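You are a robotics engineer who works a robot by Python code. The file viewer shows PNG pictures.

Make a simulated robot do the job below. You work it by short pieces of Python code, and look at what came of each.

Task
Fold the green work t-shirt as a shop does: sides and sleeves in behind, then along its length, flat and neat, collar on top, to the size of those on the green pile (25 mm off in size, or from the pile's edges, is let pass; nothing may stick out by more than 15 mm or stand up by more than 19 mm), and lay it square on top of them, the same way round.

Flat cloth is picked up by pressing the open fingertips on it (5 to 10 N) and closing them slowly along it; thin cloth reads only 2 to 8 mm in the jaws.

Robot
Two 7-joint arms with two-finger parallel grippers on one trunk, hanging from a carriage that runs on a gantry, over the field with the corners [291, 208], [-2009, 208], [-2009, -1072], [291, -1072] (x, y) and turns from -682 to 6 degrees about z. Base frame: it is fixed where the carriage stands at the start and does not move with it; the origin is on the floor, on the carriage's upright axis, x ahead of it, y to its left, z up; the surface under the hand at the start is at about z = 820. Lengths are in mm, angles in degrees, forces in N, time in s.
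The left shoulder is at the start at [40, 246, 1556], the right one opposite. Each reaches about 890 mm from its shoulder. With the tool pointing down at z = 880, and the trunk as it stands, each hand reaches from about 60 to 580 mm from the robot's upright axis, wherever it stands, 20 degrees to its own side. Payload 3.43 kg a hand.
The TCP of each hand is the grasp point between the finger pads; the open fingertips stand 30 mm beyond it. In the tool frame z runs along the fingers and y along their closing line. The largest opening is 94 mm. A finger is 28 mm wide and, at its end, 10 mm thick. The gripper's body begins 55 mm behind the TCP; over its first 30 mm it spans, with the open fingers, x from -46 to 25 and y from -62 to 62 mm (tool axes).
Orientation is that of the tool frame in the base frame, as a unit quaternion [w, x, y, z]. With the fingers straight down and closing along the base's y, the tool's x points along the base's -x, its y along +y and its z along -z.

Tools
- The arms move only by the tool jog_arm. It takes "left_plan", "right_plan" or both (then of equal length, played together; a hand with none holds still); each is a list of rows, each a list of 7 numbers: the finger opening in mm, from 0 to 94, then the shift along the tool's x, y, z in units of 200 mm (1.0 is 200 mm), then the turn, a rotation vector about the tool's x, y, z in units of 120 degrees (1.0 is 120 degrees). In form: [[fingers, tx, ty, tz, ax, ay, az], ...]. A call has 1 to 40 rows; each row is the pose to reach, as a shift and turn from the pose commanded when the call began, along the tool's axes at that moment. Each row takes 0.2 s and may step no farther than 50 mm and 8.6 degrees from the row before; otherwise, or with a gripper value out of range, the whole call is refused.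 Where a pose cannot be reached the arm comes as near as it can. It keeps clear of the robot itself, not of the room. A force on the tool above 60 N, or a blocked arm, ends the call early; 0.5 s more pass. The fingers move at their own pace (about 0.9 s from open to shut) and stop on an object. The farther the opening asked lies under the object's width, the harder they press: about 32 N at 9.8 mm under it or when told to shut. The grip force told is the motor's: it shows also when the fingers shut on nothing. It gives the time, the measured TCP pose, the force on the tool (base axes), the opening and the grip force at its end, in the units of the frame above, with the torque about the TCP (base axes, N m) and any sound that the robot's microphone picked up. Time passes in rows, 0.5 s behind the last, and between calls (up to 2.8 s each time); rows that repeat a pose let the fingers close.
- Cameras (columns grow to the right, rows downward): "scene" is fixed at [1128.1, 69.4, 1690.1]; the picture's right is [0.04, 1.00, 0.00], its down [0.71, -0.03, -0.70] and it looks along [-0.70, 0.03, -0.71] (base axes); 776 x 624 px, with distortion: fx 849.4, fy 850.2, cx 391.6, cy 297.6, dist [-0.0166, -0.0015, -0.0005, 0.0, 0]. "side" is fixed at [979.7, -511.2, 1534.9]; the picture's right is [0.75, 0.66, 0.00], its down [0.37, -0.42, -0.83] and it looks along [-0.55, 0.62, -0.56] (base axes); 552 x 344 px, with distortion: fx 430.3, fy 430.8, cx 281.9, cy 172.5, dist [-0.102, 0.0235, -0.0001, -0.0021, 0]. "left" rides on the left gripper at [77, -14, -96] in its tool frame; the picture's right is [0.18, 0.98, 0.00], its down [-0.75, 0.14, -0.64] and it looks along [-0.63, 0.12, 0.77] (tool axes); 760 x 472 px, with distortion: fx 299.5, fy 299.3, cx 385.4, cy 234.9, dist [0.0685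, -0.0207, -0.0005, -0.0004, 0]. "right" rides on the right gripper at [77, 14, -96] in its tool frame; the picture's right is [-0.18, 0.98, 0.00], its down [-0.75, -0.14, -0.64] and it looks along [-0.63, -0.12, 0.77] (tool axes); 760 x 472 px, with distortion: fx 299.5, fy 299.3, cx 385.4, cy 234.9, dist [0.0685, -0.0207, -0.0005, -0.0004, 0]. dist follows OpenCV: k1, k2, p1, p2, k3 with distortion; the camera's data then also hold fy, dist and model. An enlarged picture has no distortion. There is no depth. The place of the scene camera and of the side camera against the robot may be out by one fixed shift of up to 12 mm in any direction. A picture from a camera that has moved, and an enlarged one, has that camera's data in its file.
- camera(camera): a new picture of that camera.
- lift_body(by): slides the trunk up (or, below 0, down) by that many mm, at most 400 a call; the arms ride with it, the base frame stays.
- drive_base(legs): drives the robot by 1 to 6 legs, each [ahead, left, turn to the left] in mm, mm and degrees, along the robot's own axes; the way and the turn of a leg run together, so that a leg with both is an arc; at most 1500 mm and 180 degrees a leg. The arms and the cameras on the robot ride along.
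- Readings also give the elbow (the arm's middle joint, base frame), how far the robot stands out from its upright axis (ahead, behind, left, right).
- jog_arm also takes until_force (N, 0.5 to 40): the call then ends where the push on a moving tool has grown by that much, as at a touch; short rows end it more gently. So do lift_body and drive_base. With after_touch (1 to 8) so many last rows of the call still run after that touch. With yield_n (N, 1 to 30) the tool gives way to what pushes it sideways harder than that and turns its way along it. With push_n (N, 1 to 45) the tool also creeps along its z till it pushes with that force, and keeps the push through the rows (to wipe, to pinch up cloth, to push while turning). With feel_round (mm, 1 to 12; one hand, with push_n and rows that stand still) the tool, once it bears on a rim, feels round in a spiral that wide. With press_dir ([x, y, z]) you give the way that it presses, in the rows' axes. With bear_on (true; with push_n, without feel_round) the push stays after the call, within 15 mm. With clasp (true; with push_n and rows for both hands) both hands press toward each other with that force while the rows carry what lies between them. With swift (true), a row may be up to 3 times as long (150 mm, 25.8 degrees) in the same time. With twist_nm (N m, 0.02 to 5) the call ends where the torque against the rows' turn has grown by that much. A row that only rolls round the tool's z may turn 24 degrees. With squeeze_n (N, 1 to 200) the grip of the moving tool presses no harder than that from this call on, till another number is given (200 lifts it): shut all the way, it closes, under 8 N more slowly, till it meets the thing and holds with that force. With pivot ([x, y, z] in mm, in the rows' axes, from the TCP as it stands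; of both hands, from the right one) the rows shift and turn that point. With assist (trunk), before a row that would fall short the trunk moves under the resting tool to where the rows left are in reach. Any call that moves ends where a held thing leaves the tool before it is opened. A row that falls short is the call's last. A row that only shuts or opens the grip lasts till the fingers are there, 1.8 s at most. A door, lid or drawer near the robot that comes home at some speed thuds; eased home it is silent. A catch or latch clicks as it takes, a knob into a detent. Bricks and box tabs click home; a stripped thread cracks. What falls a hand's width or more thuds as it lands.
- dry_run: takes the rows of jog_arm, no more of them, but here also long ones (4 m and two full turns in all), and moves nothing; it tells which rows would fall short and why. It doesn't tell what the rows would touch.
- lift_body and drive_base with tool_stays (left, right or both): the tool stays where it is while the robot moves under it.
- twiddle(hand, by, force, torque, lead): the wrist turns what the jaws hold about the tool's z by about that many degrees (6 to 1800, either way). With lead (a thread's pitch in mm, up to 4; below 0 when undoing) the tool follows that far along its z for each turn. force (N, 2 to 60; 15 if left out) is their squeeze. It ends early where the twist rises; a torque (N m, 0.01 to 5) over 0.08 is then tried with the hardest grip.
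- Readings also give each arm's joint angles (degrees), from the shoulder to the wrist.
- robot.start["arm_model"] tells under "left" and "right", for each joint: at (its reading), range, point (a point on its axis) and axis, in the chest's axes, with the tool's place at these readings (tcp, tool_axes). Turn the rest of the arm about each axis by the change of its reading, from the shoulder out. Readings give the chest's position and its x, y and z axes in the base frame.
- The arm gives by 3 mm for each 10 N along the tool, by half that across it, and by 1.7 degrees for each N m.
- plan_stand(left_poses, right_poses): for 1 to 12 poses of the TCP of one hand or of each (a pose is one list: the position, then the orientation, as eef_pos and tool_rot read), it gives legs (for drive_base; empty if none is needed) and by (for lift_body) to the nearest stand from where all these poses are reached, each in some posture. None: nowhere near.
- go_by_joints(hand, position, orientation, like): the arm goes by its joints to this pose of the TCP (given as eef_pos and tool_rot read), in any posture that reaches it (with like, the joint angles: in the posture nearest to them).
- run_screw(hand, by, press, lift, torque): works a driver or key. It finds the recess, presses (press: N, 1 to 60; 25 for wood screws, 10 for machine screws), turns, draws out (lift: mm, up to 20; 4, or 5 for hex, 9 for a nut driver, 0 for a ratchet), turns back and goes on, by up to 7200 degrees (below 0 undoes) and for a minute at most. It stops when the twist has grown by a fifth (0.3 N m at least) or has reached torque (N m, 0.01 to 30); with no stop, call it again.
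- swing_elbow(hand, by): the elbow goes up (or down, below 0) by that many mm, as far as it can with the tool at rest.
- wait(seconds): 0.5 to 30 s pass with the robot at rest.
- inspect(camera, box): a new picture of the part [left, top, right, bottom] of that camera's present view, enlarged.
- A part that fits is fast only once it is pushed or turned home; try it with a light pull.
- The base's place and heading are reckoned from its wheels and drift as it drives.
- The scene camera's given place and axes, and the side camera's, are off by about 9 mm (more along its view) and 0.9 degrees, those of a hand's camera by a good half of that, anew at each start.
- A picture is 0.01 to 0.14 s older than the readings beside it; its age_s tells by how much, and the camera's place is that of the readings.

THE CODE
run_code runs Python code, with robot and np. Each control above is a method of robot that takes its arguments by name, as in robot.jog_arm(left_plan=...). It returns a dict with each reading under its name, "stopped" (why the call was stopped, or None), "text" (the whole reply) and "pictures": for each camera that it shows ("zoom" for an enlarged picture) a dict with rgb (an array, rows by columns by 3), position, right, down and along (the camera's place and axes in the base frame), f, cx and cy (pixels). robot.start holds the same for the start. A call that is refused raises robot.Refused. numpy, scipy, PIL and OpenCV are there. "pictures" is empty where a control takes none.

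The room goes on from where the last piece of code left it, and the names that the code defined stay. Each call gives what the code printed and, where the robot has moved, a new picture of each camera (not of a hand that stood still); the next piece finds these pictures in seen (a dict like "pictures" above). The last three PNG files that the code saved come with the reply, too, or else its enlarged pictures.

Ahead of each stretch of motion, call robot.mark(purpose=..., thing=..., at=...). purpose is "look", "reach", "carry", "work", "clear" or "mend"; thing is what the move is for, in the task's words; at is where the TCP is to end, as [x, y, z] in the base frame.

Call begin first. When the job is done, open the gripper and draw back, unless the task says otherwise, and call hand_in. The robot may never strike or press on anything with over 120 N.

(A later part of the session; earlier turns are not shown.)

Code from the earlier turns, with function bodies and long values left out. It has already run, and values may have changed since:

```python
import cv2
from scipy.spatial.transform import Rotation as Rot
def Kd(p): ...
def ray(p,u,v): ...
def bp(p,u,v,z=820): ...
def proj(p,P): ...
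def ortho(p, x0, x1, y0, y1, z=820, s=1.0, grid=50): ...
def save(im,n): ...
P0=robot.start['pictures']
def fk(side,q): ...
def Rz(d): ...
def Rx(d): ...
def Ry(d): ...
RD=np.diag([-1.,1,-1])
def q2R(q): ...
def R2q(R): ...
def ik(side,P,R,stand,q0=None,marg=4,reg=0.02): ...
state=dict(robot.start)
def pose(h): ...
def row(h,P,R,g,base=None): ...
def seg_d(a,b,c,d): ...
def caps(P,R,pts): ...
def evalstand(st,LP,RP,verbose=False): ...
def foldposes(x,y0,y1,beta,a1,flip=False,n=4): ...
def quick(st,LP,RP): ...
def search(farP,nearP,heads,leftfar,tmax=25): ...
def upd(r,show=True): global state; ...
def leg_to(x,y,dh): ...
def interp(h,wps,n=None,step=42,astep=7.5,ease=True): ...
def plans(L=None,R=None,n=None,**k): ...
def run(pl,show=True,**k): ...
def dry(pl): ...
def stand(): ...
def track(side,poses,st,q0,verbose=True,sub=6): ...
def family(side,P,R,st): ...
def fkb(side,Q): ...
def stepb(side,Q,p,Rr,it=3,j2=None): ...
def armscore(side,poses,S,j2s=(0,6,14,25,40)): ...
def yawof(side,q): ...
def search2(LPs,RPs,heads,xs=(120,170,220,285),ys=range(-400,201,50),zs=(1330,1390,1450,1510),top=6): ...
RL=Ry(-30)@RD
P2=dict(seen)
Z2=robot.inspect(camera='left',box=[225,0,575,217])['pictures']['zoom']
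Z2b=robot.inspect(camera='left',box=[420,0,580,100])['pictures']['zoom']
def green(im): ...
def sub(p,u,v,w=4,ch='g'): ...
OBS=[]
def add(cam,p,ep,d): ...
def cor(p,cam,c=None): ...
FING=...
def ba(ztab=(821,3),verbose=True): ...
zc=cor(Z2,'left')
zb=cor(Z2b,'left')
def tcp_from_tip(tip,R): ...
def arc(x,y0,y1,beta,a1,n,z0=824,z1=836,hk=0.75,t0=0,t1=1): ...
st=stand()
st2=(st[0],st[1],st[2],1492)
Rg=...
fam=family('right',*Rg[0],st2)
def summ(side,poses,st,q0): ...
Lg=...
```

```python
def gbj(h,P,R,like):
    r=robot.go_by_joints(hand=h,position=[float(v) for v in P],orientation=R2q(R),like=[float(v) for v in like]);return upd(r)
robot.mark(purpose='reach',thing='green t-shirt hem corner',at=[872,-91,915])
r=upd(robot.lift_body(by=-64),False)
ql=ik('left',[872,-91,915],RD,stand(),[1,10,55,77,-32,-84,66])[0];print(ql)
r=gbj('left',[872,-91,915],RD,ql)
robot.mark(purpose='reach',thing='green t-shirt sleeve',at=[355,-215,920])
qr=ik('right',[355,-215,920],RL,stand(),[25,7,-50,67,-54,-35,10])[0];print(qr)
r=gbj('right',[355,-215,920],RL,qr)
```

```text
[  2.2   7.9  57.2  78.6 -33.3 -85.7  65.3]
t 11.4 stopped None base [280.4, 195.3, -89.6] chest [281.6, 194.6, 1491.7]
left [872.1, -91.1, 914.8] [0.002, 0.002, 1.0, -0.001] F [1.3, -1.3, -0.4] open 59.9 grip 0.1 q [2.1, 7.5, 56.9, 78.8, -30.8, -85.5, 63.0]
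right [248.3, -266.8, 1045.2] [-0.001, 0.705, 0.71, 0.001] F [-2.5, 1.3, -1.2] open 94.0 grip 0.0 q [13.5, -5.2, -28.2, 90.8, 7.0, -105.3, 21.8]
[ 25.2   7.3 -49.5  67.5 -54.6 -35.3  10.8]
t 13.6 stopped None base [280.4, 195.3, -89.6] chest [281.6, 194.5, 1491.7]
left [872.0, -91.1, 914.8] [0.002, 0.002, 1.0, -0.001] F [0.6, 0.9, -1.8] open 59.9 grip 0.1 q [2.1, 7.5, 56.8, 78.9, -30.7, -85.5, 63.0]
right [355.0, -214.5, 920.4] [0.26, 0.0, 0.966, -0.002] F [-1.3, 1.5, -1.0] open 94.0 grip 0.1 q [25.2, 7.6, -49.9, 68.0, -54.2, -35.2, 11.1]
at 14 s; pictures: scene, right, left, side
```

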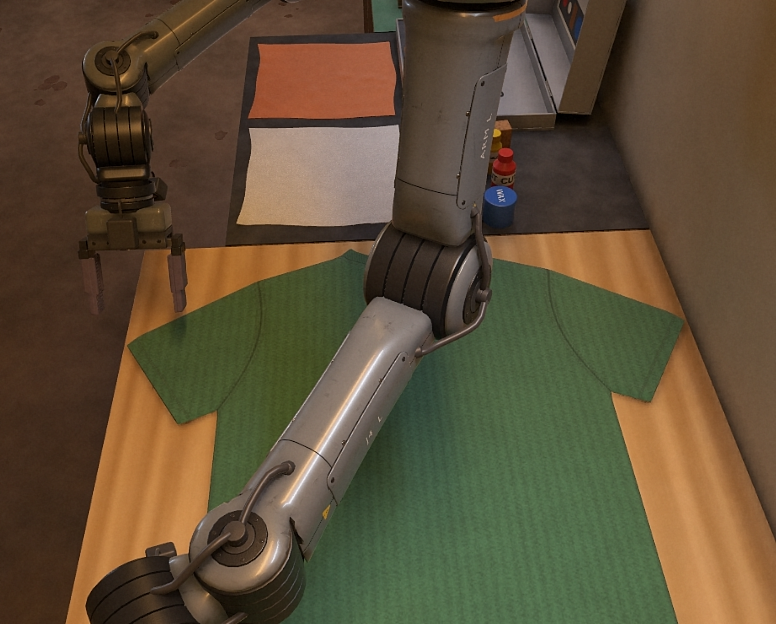

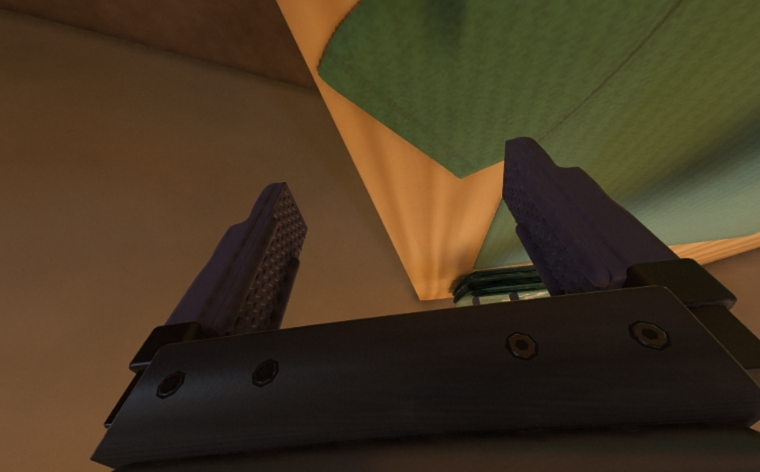

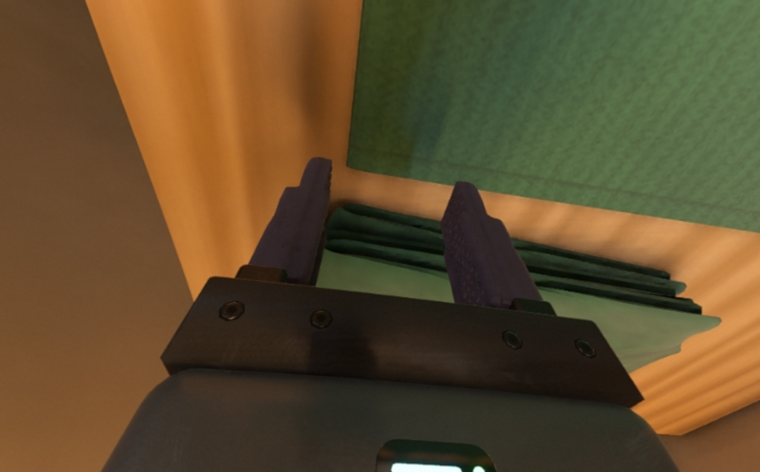

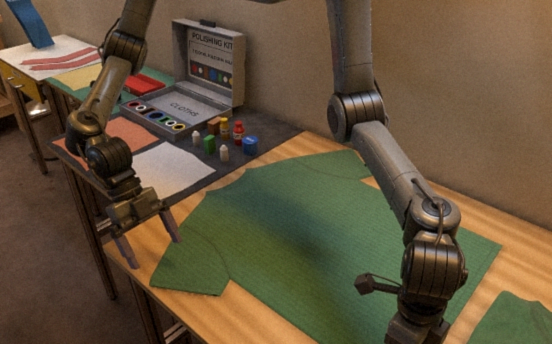

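```python
P3=dict(seen)
Z3=robot.inspect(camera='left',box=[560,220,760,380])['pictures']['zoom']
Z3b=robot.inspect(camera='left',box=[290,130,490,290])['pictures']['zoom']
print(bp(cor(P3['left'],'left'),347,167,823),bp(cor(P3['right'],'right'),317,70,823),bp(cor(P3['right'],'right'),460,178,823))
add('left',P3['left'],1,dict(hemR=(347,167),pN=(721,321),pF=(680,351)))
add('left',Z2,1,dict(pF=(559,387)))
add('right',P3['right'],1,dict(sR2=(460,178),apR=(519,161)) if False else dict(sR2=(460,178),tFR=(419,300)))
add('left',Z2,1,dict(tFR=(22,368)))
add('left',P2['left'],1,dict(tFL=(576,226)))
add('side',P3['side'],0,{})
FING+= [('scene',P3['scene'],'right',dict(state),(-12.5,-52,30),(97,314)),('scene',P3['scene'],'right',dict(state),(-12.5,52,30),(180,311))]
for cam,p,h,s,t,uv in FING[-2:]:
    print(uv,proj(cor(p,cam),np.array(s[h+'_eef_pos'])+q2R(s[h+'_tool_rot'])@np.array(t)))
FING=FING[:4]
LM,EP=ba()
```

```text
[ 893.2 -115.6  823. ] [ 361.5 -247.   823. ] [ 500.5 -164.6  823. ]
(97, 314) [[ 97.1 315. ]]
(180, 311) [[179.8 312. ]]
cost 205.706295712617 table 822.2107126974605 {1: array([ 1.4,  0.8, -0.2])}
scene [-0.91, 1.38, 5.66, -0.71, 0.43, 0.43]
side [2.17, 12.65, 2.89, 0.25, -0.47, -0.3]
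left [-4.1, 8.83, -6.6, 1.73, 0.59, 0.27]
right [-4.36, 0.33, 4.95, 0.08, -0.04, 0.31]
apL [473.3 381.5 824.2]
apR [ 475.7 -117.1  823.7]
hemL [885.2 383.  824.3]
hemR [ 892.9 -114.5  824. ]
nkL [189.9 208.1 824.3]
nkR [190.1  55.  824.1]
pF [954.3 113.2 924.1]
pN [1004.6  223.8  860.7]
sL1 [357.4 512.1 824.2]
sL2 [490.4 428.4 824.2]
sR1 [ 364.1 -246.3  824.8]
sR2 [ 496.3 -163.4  824.6]
tFL [1293.2  514.8  822.2]
tFR [1287.3 -243.   822.2]
tL [165.9 515.  822.2]
tR [ 172.8 -252.6  822.1]
at 14 s; pictures: 029_zoom.png, 030_zoom.png
```

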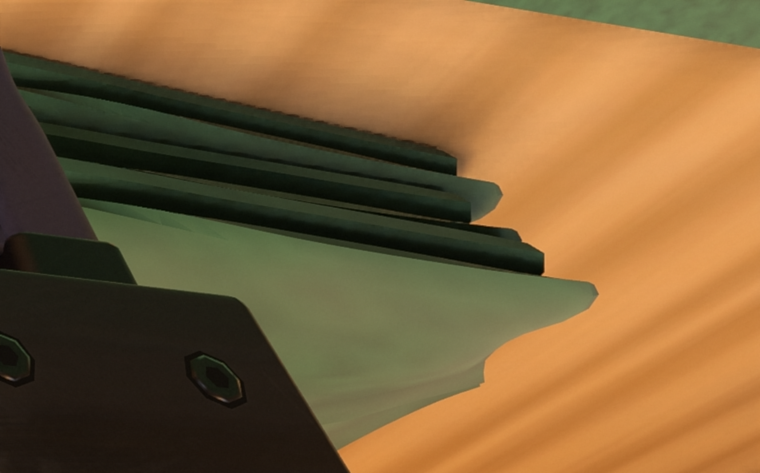

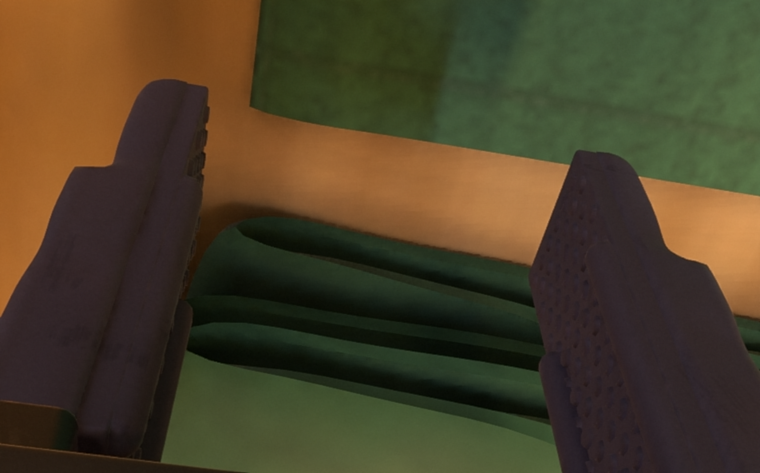

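```python
OBS=[o for o in OBS if o[3]!='pF' and not(o[3]=='pN' and o[1] is P3['left'])]
add('left',Z3,1,dict(pN=(483,383),pC=(598,293)));add('left',Z2,1,dict(pC=(699,144)))
LM,EP=ba()
zc=cor(Z2,'left')
for z in(855,862):
    pts={n:bp(zc,u,v,z) for n,(u,v) in dict(nkN=(678,240),nkF=(559,387),cN=(698,140),eN1=(550,97),eN2=(400,58),eN3=(250,15),eF1=(470,433),eF2=(350,409),eF3=(240,385),eF4=(130,362),fo1=(100,335),fo2=(80,200),fo3=(63,10)).items()}
    print(z,{k:np.round(v[:2]).tolist() for k,v in pts.items()},np.linalg.norm(pts['nkN']-pts['nkF']))
save(ortho(cor(P3['right'],'right'),300,540,-290,-90,z=823,s=3),'o1.png')
```

```text
cost 15.825203974497875 table 821.7491191850517 {1: array([ 1.3,  1.1, -0.3])}
scene [1.59, 2.7, 4.02, -0.72, 0.26, 0.58]
side [5.0, 10.78, -4.67, 0.08, -0.54, -0.1]
left [-2.26, 1.52, -7.5, 0.33, 0.23, 0.03]
right [-4.3, -0.03, 7.11, -0.03, -0.19, 0.31]
apL [475.6 380.6 823.8]
apR [ 477.2 -118.4  823.3]
hemL [890.4 379.8 823.8]
hemR [ 891.6 -114.4  823.8]
nkL [191.8 206.9 823.9]
nkR [191.2  53.8 823.7]
pC [946.2 188.9 873.2]
pN [1010.9  222.8  859.4]
sL1 [359.8 510.  823.4]
sL2 [493.5 426.9 823.8]
sR1 [ 363.9 -248.5  823.9]
sR2 [ 497.3 -164.8  824.3]
tFL [1308.5  523.5  821.7]
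tFR [1303.9 -247.8  821.7]
tL [169.  513.2 821.7]
tR [ 172.7 -254.9  821.6]
855 {'nkN': [1016.0, 223.0], 'nkF': [1166.0, 216.0], 'cN': [955.0, 195.0], 'eN1': [951.0, 108.0], 'eN2': [949.0, 27.0], 'eN3': [945.0, -49.0], 'eF1': [1247.0, 167.0], 'eF2': [1241.0, 54.0], 'eF3': [1232.0, -45.0], 'eF4': [1225.0, -137.0], 'fo1': [1198.0, -157.0], 'fo2': [1072.0, -151.0], 'fo3': [962.0, -140.0]} 150.94546649372742
862 {'nkN': [1011.0, 218.0], 'nkF': [1159.0, 211.0], 'cN': [952.0, 191.0], 'eN1': [947.0, 106.0], 'eN2': [945.0, 26.0], 'eN3': [941.0, -48.0], 'eF1': [1238.0, 164.0], 'eF2': [1231.0, 52.0], 'eF3': [1223.0, -44.0], 'eF4': [1216.0, -134.0], 'fo1': [1189.0, -154.0], 'fo2': [1066.0, -148.0], 'fo3': [958.0, -137.0]} 148.01155628603402
at 14 s; pictures: o1.png
```

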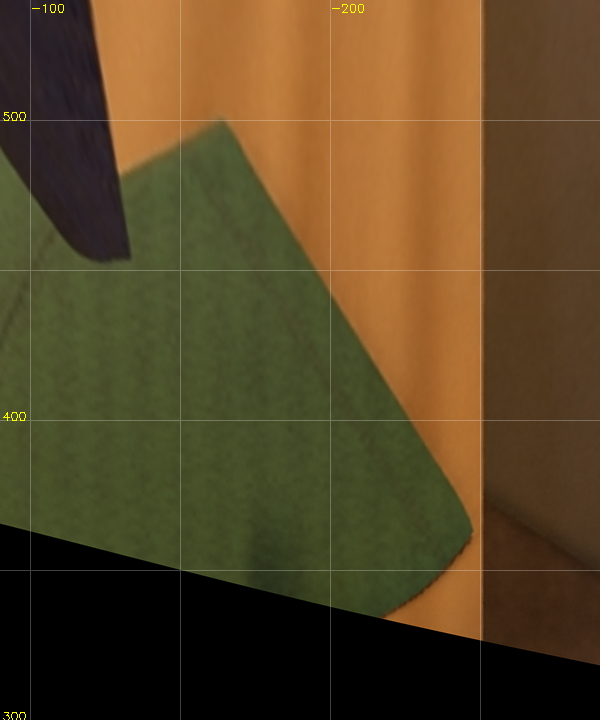

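```python
HW=142
robot.mark(purpose='reach',thing='green t-shirt hem corner and sleeve',at=[874,-87,853])
pl=plans(L=[([874,-87,880],RD,44),([874,-87,858],RD,44)],R=[([358,-210,885],RL,44),([358,-210,860],RL,44)],n=6)
if dry(pl):
    r=run(pl)
    hold=[[44,0,0,0,0,0,0]]*7
    r=run(dict(left_plan=hold,right_plan=hold),push_n=7)
```

```text
dry: every row is in reach
t 15.3 stopped None base [280.4, 195.3, -89.6] chest [281.6, 194.5, 1491.7]
left [873.9, -87.0, 858.1] [0.0, -0.002, 1.0, 0.001] F [1.6, -1.1, 0.0] open 43.9 grip 0.0 q [0.7, 11.4, 51.6, 67.0, -25.7, -75.0, 62.6]
right [357.9, -210.6, 859.9] [0.26, 0.001, 0.966, 0.002] F [-0.5, 1.7, 0.4] open 44.5 grip 0.0 q [25.8, 3.7, -53.3, 53.6, -45.7, -28.1, 1.7]
["left joints allow a turn about the tool's z of: [340.0, -270.0]", "right joints allow a turn about the tool's z of: [100.0, -250.0]"]
t 17.1 stopped None base [280.4, 195.3, -89.6] chest [281.7, 194.3, 1491.8]
left [874.3, -87.2, 852.4] [0.001, -0.003, 1.0, 0.003] F [0.8, -0.9, 6.1] open 43.9 grip 0.0 q [0.7, 11.9, 50.8, 65.5, -24.9, -73.9, 62.5]
right [363.1, -211.1, 854.2] [0.261, 0.001, 0.965, 0.001] F [-2.0, 2.3, 7.0] open 43.6 grip 0.0 q [26.2, 2.5, -53.8, 51.1, -44.6, -27.1, 0.6]
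["left joints allow a turn about the tool's z of: [340.0, -270.0]", "right joints allow a turn about the tool's z of: [100.0, -250.0]"]
at 17 s; pictures: scene, right, left, side
```

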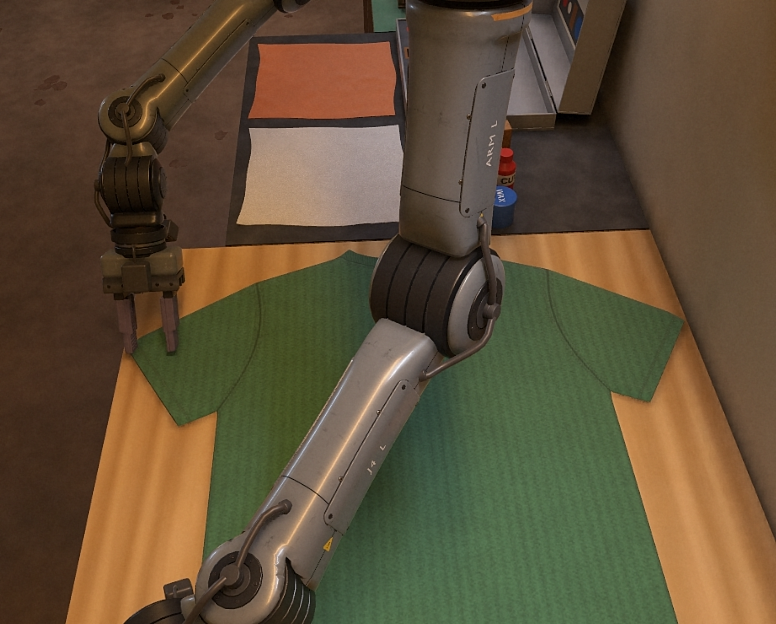

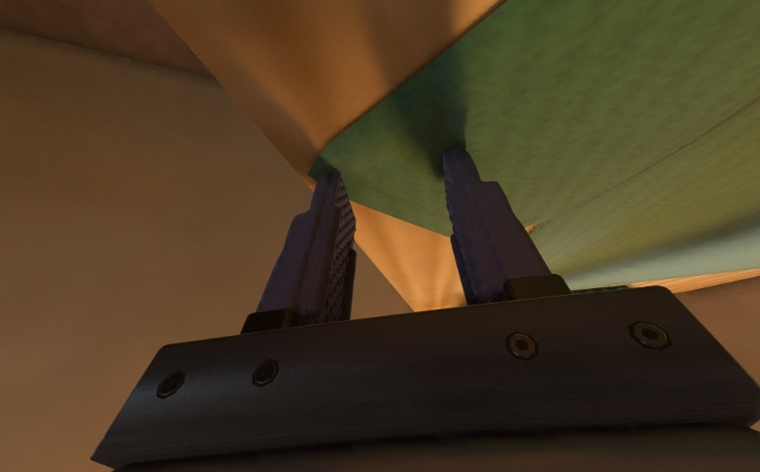

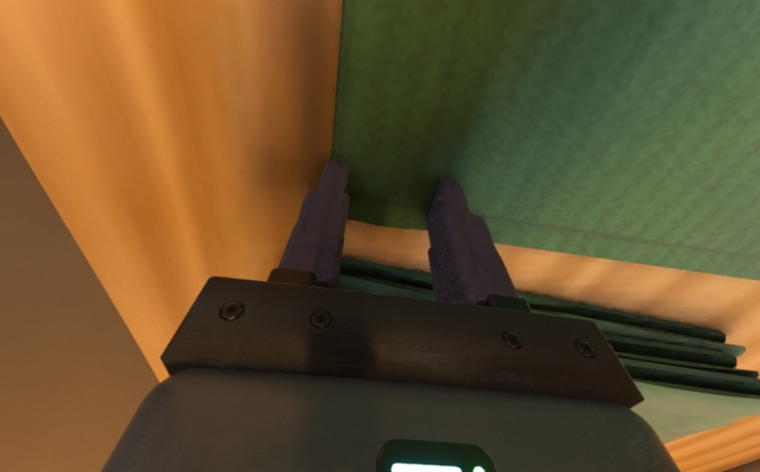

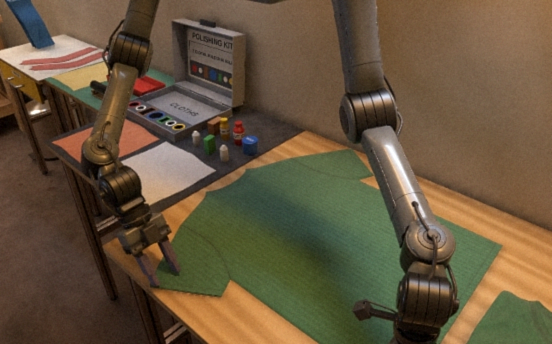

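```python
def pinchrows(g0,sgn,gend=5,dg=5.5):
    gs=list(np.arange(g0-dg,2,-dg))+[0,0,0,0];out=[];prev=g0
    for g in gs:
        out.append([float(g),0,float(sgn*(g0-max(prev,gend))/2/200),0,0,0,0]);prev=g
    return out
robot.mark(purpose='work',thing='green t-shirt: pinch up the side',at=[874,-68,852])
pr=pinchrows(44,1)
r=run(dict(left_plan=pr,right_plan=pr),push_n=7)
```

```text
t 19.9 stopped None base [280.4, 195.3, -89.6] chest [282.1, 193.6, 1491.7]
left [876.3, -70.5, 852.5] [0.0, -0.003, 1.0, -0.001] F [2.0, -4.8, 6.6] open 7.7 grip 3.5 q [-0.8, 10.7, 53.5, 67.4, -26.5, -74.0, 61.6]
right [364.7, -195.1, 854.3] [0.261, 0.0, 0.965, -0.001] F [-0.7, -0.1, 7.5] open 2.9 grip 29.9 q [23.7, 4.1, -54.4, 55.8, -43.7, -28.8, 1.5]
["left joints allow a turn about the tool's z of: [340.0, -270.0]", "right joints allow a turn about the tool's z of: [100.0, -250.0]"]
at 20 s; pictures: scene, right, left, side
```

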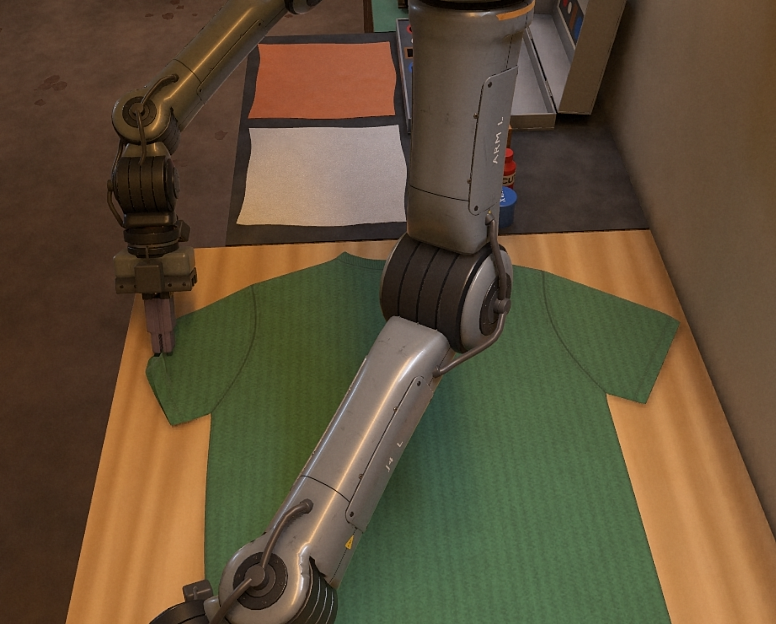

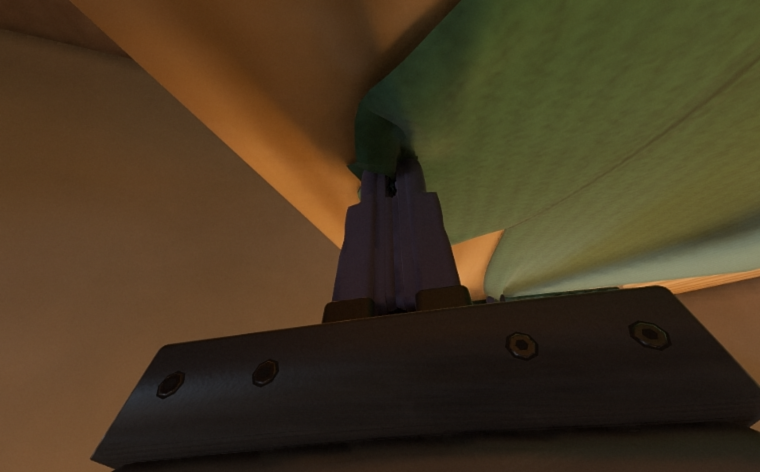

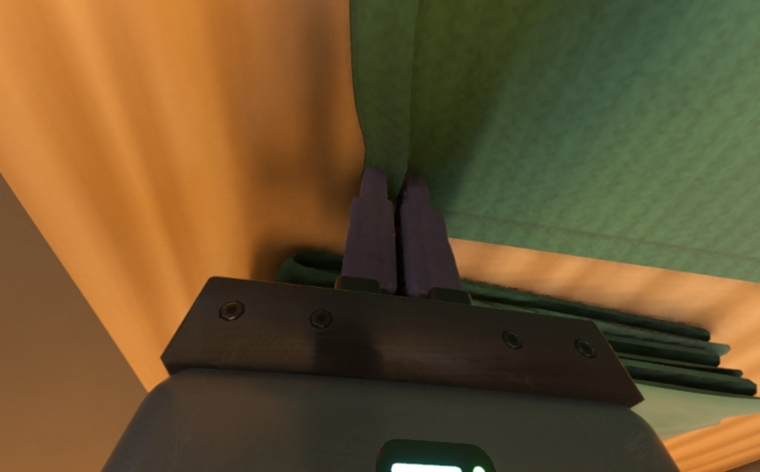

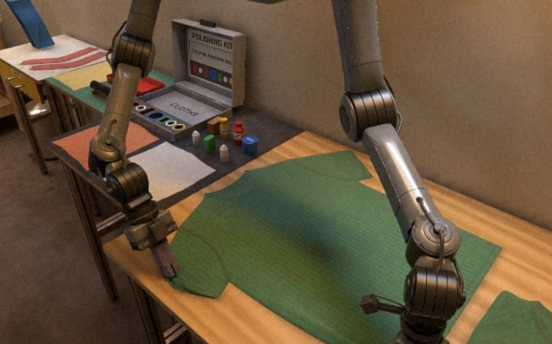

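```python
def snap(c): 
    r=robot.camera(camera=c);upd(r,False);return cor(r['pictures'][c],c)
def zoom(c,box):
    r=robot.inspect(camera=c,box=box);return cor(r['pictures']['zoom'],c)
sc=snap('scene');sd=snap('side')
print(state['left_opening'],state['left_grasp_force'],state['right_opening'],state['right_grasp_force'],state['time'])
for n,(u,v) in dict(nkR=(345,253),sL1=(679,321),sL2=(646,404),apL=(607,394),apR=(211,413),sR2=(173,425)).items(): print(n,bp(sc,*sub(sc,u,v),823),LM[n])
print('hemL',bp(sd,*sub(sd,501,247),823),LM['hemL'])
a=zoom('left',[300,100,480,230]);b=zoom('right',[300,80,480,230])
save(np.hstack([a['rgb'][:470],b['rgb'][:470]]),'a.png')
save(ortho(sc,130,800,-300,560,z=823,s=1.1),'o1.png')
```

```text
7.7 3.5 2.9 29.9 19.9
nkR [194.5  44.3 823. ] [191.2  53.8 823.7]
sL1 [361.5 503.1 823. ] [359.8 510.  823.4]
sL2 [496.1 419.9 823. ] [493.5 426.9 823.8]
apL [477.1 374.4 823. ] [475.6 380.6 823.8]
apR [ 481.3 -126.   823. ] [ 477.2 -118.4  823.3]
sR2 [ 497.  -172.8  823. ] [ 497.3 -164.8  824.3]
hemL [891.8 373.3 823. ] [890.4 379.8 823.8]
at 20 s; pictures: a.png, o1.png
```

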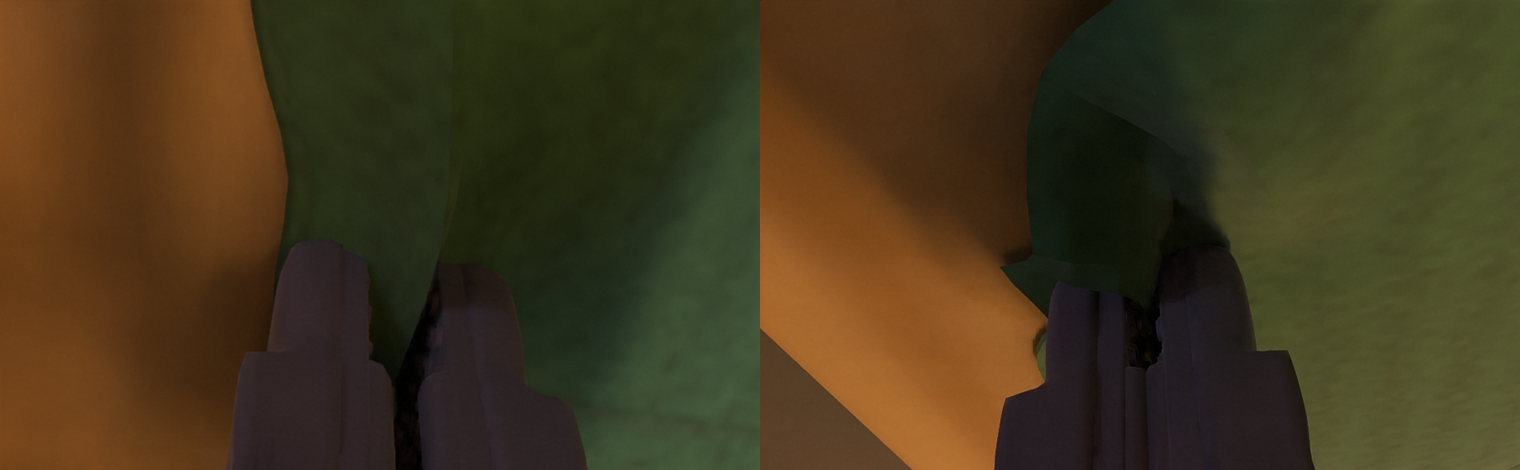

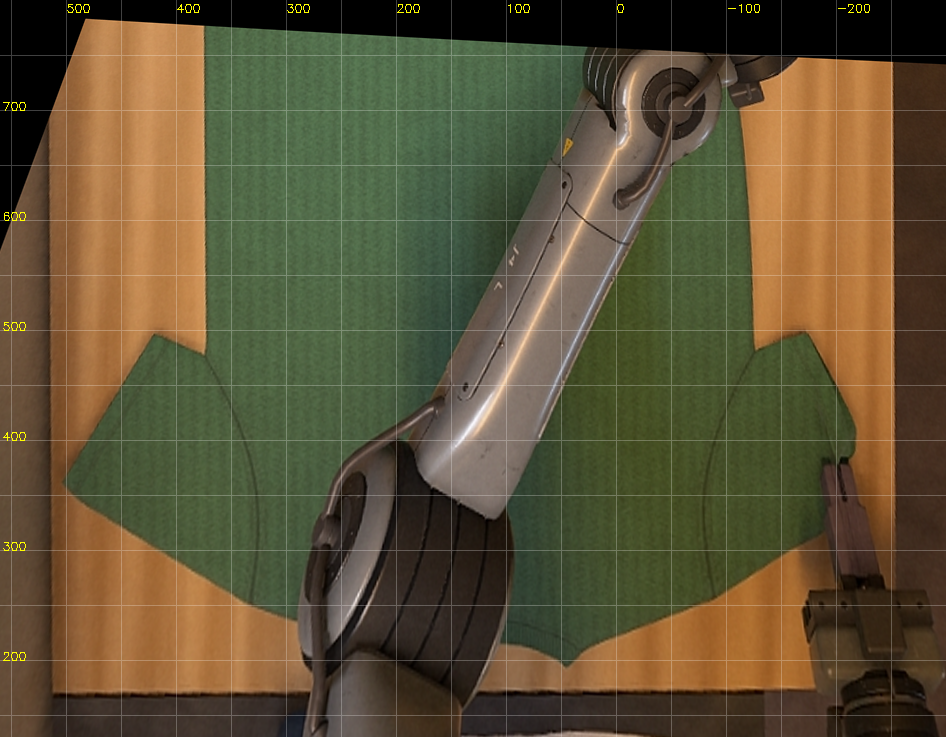

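```python
r=upd(robot.wait(seconds=0.5))
def arcplan(specs,n=20,t0=0,t1=1):
    pl={}
    for h,(x1,y1,z1,beta,a1,hk) in specs.items():
        p0,R0=pose(h);tip0=p0+R0[:,2]*30;rows=[]
        u=np.linspace(0,1,n+1)[1:];u=u-0.5*np.sin(2*np.pi*u)/(2*np.pi)
        for t in t0+(t1-t0)*u:
            ym=(tip0[1]+y1)/2;r_=(tip0[1]-y1)/2
            tip=np.array([tip0[0]+(x1-tip0[0])*t,ym+r_*np.cos(np.pi*t),tip0[2]+(z1-tip0[2])*t+hk*abs(r_)*np.sin(np.pi*t)+2*min(1,t*8)*(1-t)])
            R=Rx(-np.sign(y1-tip0[1])*a1*t)@Ry(-beta)@RD
            rows.append(row(h,tcp_from_tip(tip,R),R,0))
        pl[h+'_plan']=rows
    return pl
pl=arcplan({'left':(876,30,840,0,45,0.8),'right':(379,154,846,30,35,0.78)},n=22)
dry(pl)
```

```text
t 20.5 stopped None base [280.4, 195.3, -89.6] chest [282.1, 193.6, 1491.7]
left [876.3, -70.5, 852.5] [0.0, -0.003, 1.0, -0.001] F [1.8, -4.6, 6.9] open 7.7 grip 3.1 q [-0.8, 10.7, 53.5, 67.4, -26.5, -74.0, 61.6]
right [364.7, -195.1, 854.4] [0.261, 0.001, 0.965, -0.001] F [-0.8, -0.1, 7.3] open 2.9 grip 29.7 q [23.7, 4.1, -54.4, 55.8, -43.7, -28.8, 1.5]
dry: every row is in reach
at 21 s; pictures: scene, side
```

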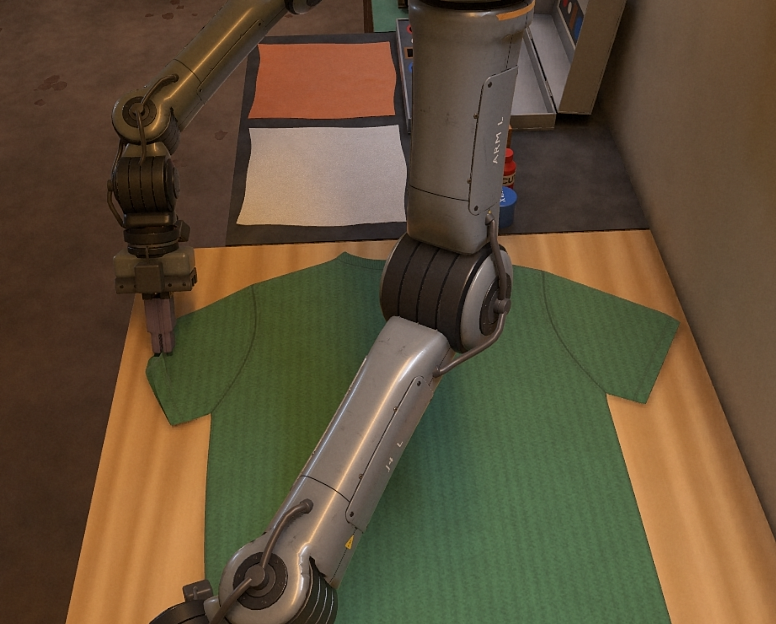

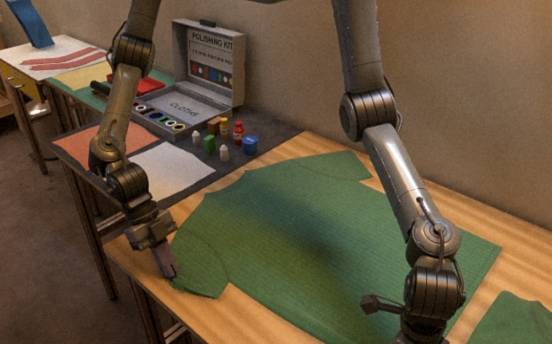

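```python
r=run(dict(left_plan=[[0,0,0,0,0,0,0]]*2))
```

```text
t 21.0 stopped None base [280.4, 195.3, -89.6] chest [282.1, 193.6, 1491.7]
left [876.3, -70.5, 852.5] [0.0, -0.003, 1.0, -0.001] F [1.8, -4.4, 6.9] open 7.7 grip 3.5 q [-0.8, 10.7, 53.5, 67.4, -26.5, -74.0, 61.6]
right [364.7, -195.1, 854.4] [0.261, 0.001, 0.965, -0.001] F [-0.8, -0.3, 7.4] open 2.9 grip 29.6 q [23.7, 4.1, -54.4, 55.8, -43.7, -28.8, 1.5]
["left joints allow a turn about the tool's z of: [340.0, -270.0]"]
at 21 s; pictures: scene, side
```

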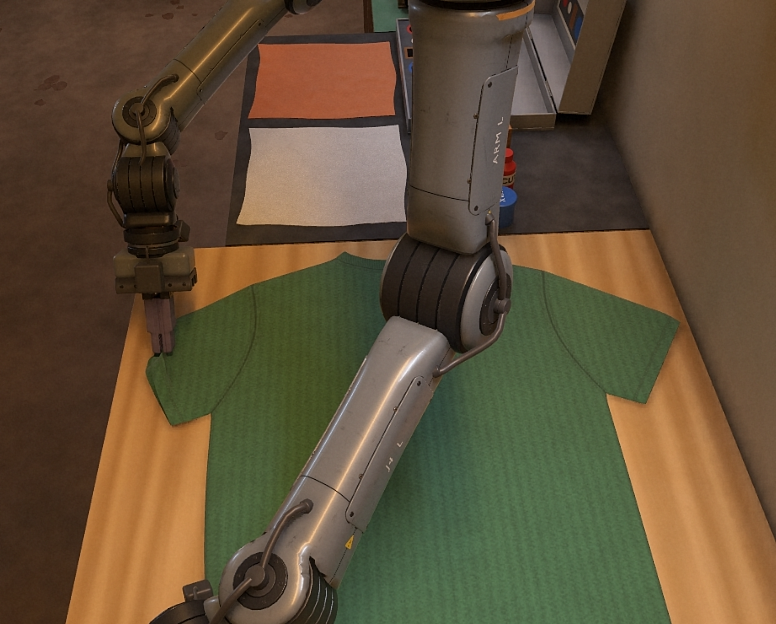

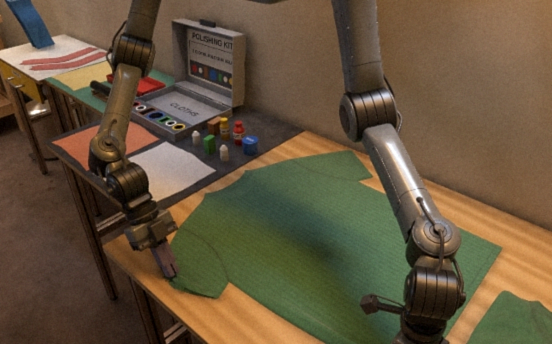

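```python
robot.mark(purpose='work',thing='green t-shirt: fold the first side in',at=[876,51,861])
FULL=pl;BASE={h:pose(h) for h in('left','right')}
def unrow(b,rw): return b[0]+b[1]@np.array(rw[1:4])*200,b[1]@Rot.from_rotvec(np.array(rw[4:])*120,degrees=True).as_matrix()
ABS={h:[unrow(BASE[h],rw) for rw in FULL[h+'_plan']] for h in BASE}
def part(a,b,g=0): return {h+'_plan':[row(h,P,R,g) for P,R in ABS[h][a:b]] for h in ABS}
r=run(part(0,10))
```

```text
t 23.6 stopped None base [280.4, 195.3, -89.6] chest [281.6, 194.5, 1491.7]
left [874.0, -18.6, 894.6] [-0.001, 0.001, 0.986, -0.164] F [0.6, -0.3, -2.6] open 4.3 grip 28.5 q [5.5, -0.4, 88.0, 80.5, -53.6, -73.3, 53.9]
right [363.1, -47.3, 992.4] [0.252, -0.033, 0.959, -0.121] F [-0.8, 0.4, 1.4] open 2.9 grip 29.5 q [8.7, 23.7, -68.7, 111.9, -22.5, -57.5, 3.8]
["left joints allow a turn about the tool's z of: [340.0, -290.0]", "right joints allow a turn about the tool's z of: [140.0, -260.0]"]
at 24 s; pictures: scene, right, left, side
```

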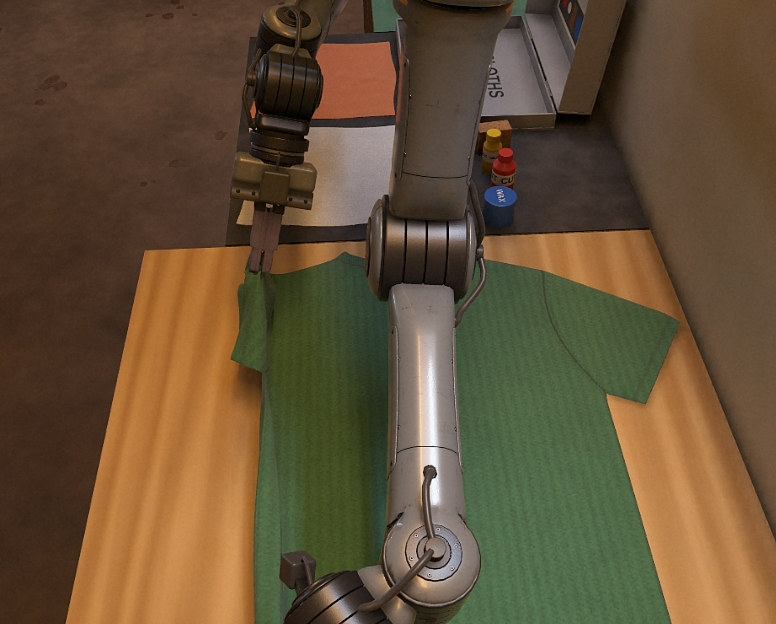

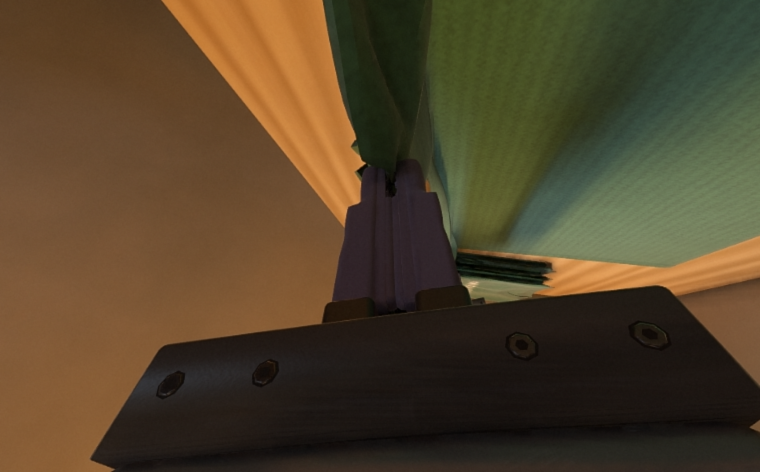

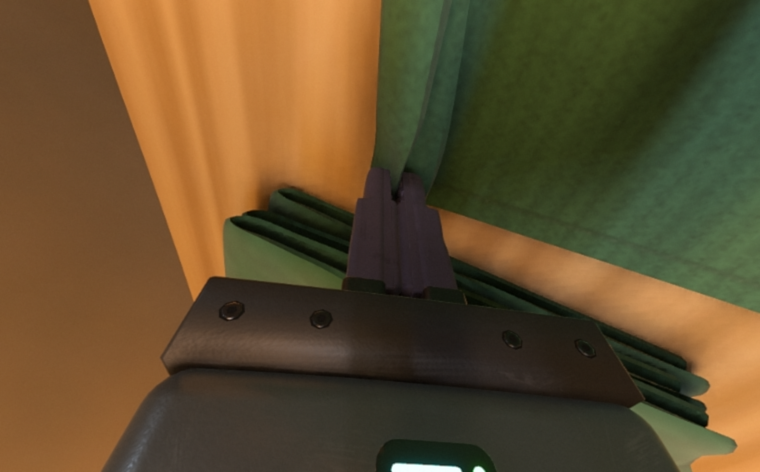

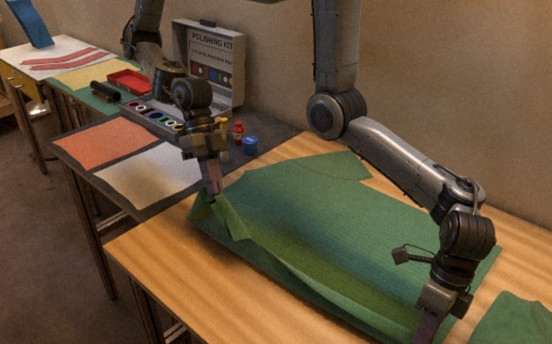

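```python
r=run(part(10,22))
```

```text
t 27.4 stopped None base [280.4, 195.3, -89.6] chest [281.6, 194.5, 1491.7]
left [876.3, 51.3, 861.0] [-0.002, 0.001, 0.923, -0.384] F [0.5, -0.7, -0.5] open 4.1 grip 27.9 q [2.3, 10.9, 118.4, 50.5, -78.7, -57.3, 42.6]
right [363.8, 167.8, 866.0] [0.247, -0.081, 0.92, -0.293] F [0.0, 1.8, 1.2] open 2.7 grip 29.2 q [0.9, 11.4, -121.1, 78.3, 61.7, -32.1, -31.1]
["left joints allow a turn about the tool's z of: [340.0, -290.0]", "right joints allow a turn about the tool's z of: [270.0, -150.0]"]
at 28 s; pictures: scene, right, left, side
```

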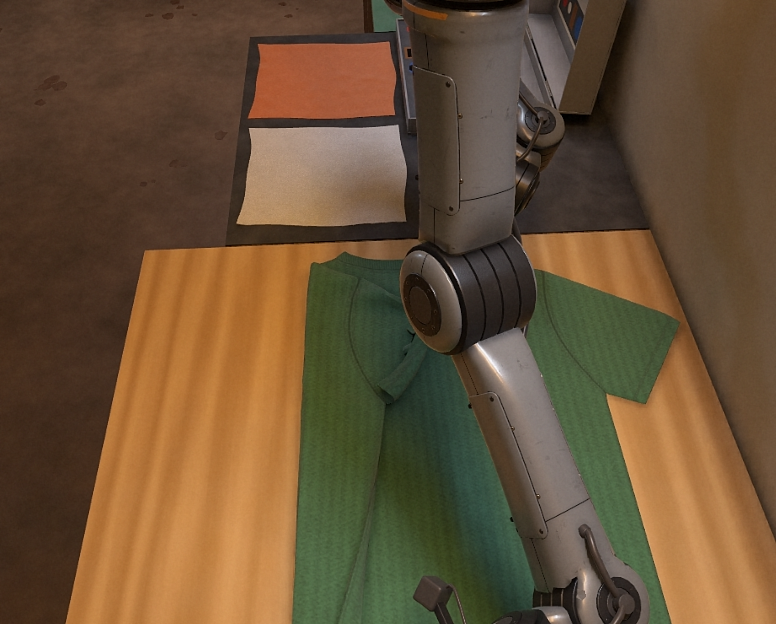

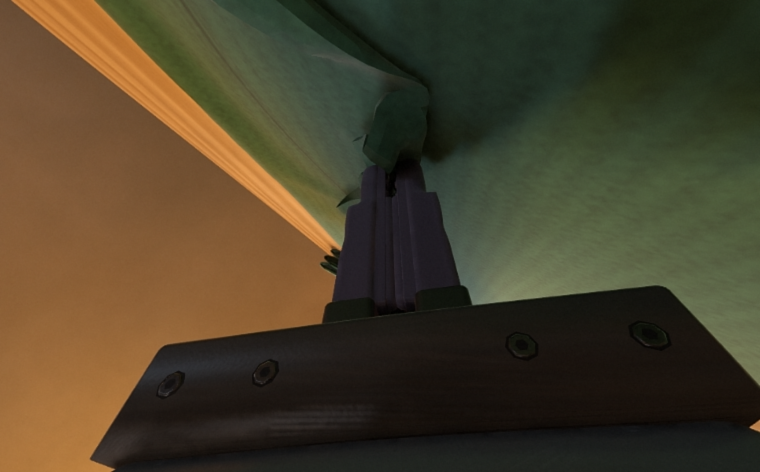

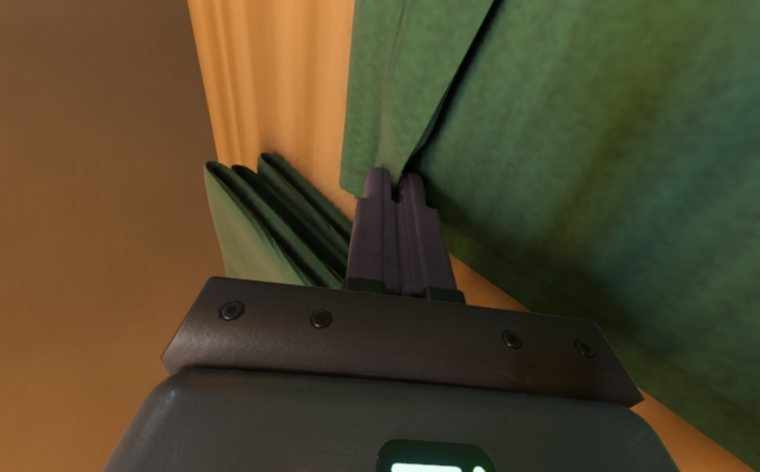

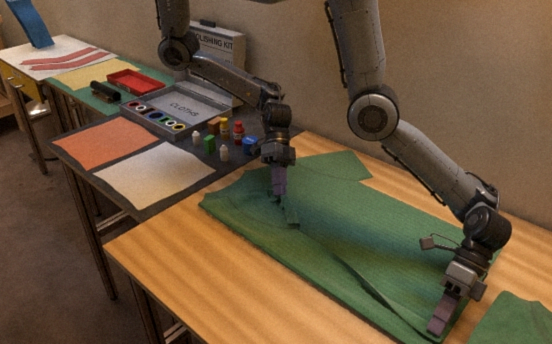

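```python
sc=snap('scene');sd=snap('side');lf=snap('left')
print(state['time'],state['left_eef_pos'],state['right_eef_pos'],state['left_opening'],state['right_opening'])
for u,v in ((310,265),(303,400),(298,500),(293,620)):print(bp(sc,u,v,827))
for u,v in ((356,0),(348,100),(340,188)):print('L',bp(lf,u,v,827))
save(ortho(sc,150,800,-100,540,z=826,s=1.3),'o1.png')
save(zoom('side',[180,140,480,344])['rgb'],'a.png')
```

```text
27.4 [876.3, 51.3, 861.0] [363.8, 167.8, 866.0] 4.1 2.7
[224.9  -5.2 827. ]
[470.7 -10.3 827. ]
[613.4 -13.1 827. ]
[753.8 -14.8 827. ]
L [804.8 -22.  827. ]
L [847.8 -21.  827. ]
L [904.3 -20.2 827. ]
at 28 s; pictures: o1.png, a.png
```

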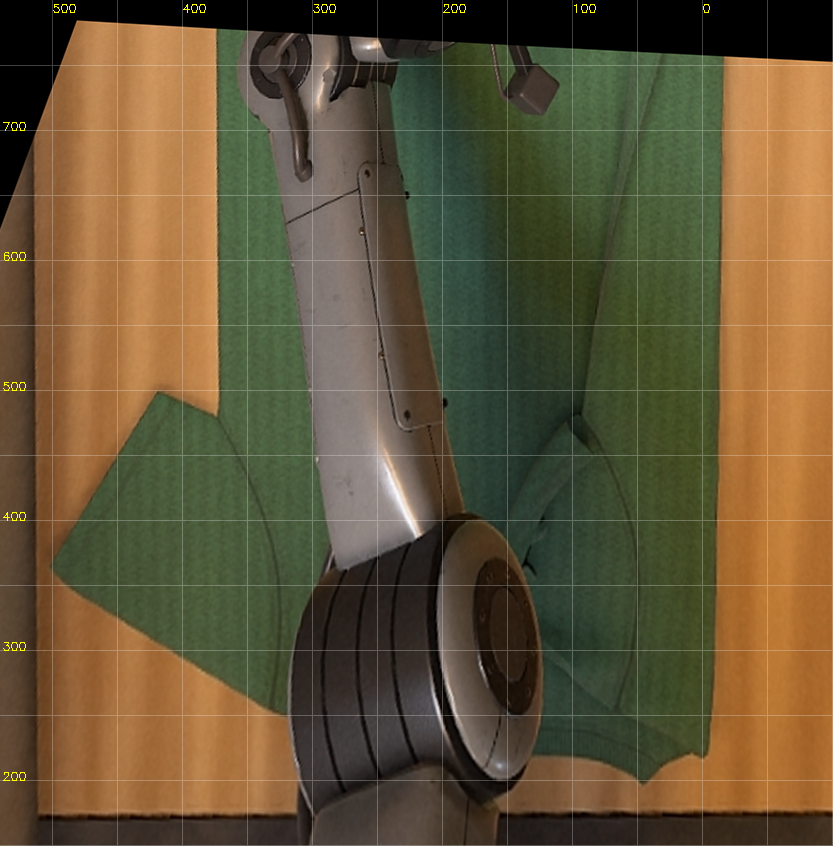

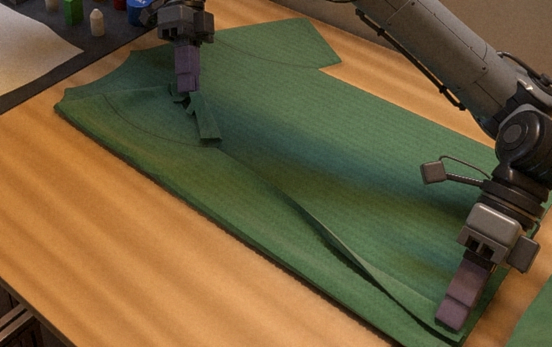

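```python
pL,RLq=pose('left');pR,RRq=pose('right')
pl=plans(L=[(pL+[-1,2,4],RLq,0),(pL+[-2,7,0],RLq,0)],R=[(pR+[0,-42,62],RRq,0),(pR+[0,-18,0],RRq,0)],n=10)
if dry(pl):
    robot.mark(purpose='work',thing='green t-shirt: square the first fold',at=[364,150,866])
    r=run(pl)
    sc=cor(r['pictures']['scene'],'scene');lf=cor(r['pictures']['left'],'left')
    def edge_y(p,xs,y0,y1,z=827):
        out=[]
        for x in xs:
            ys=np.linspace(y0,y1,int(abs(y1-y0)*2)+1);uv=proj(p,np.c_[np.full(len(ys),x),ys,np.full(len(ys),z)]).astype(np.float32)
            g=cv2.remap(green(p['rgb']),uv[:,0:1],uv[:,1:2],cv2.INTER_LINEAR,borderValue=-1)[:,0]
            k=np.where((g[:-6]<-0.03)&(g[1:-5]>=-0.03)&(g[6:]>0.03)&(g[:-6]>-0.9))[0]
            out.append(round(float(ys[k[0]]),1) if len(k) else None)
        return dict(zip(xs,out))
    print(edge_y(sc,[235,300,400,500,600,700,745],-80,60),edge_y(lf,[820,850,885],-80,60))
```

```text
dry: every row is in reach
t 30.3 stopped None base [280.4, 195.3, -89.6] chest [281.6, 194.6, 1491.4]
left [874.0, 59.1, 860.6] [-0.002, 0.001, 0.923, -0.384] F [1.5, -1.0, -0.2] open 4.1 grip 28.5 q [1.5, 10.8, 118.8, 50.4, -79.7, -57.1, 43.0]
right [363.6, 150.6, 865.7] [0.247, -0.081, 0.921, -0.292] F [0.5, 1.0, 2.9] open 2.7 grip 29.1 q [2.7, 12.2, -120.2, 79.8, 59.9, -32.9, -30.5]
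["left joints allow a turn about the tool's z of: [340.0, -290.0]", "right joints allow a turn about the tool's z of: [270.0, -160.0]"]
Traceback (most recent call last):
  File "code31", line 6, in <module>
    sc=cor(r['pictures']['scene'],'scene');lf=cor(r['pictures']['left'],'left')
           ~~~~~~~~~~~~~^^^^^^^^^
KeyError: 'scene'
at 30 s; pictures: scene, right, left, side
```

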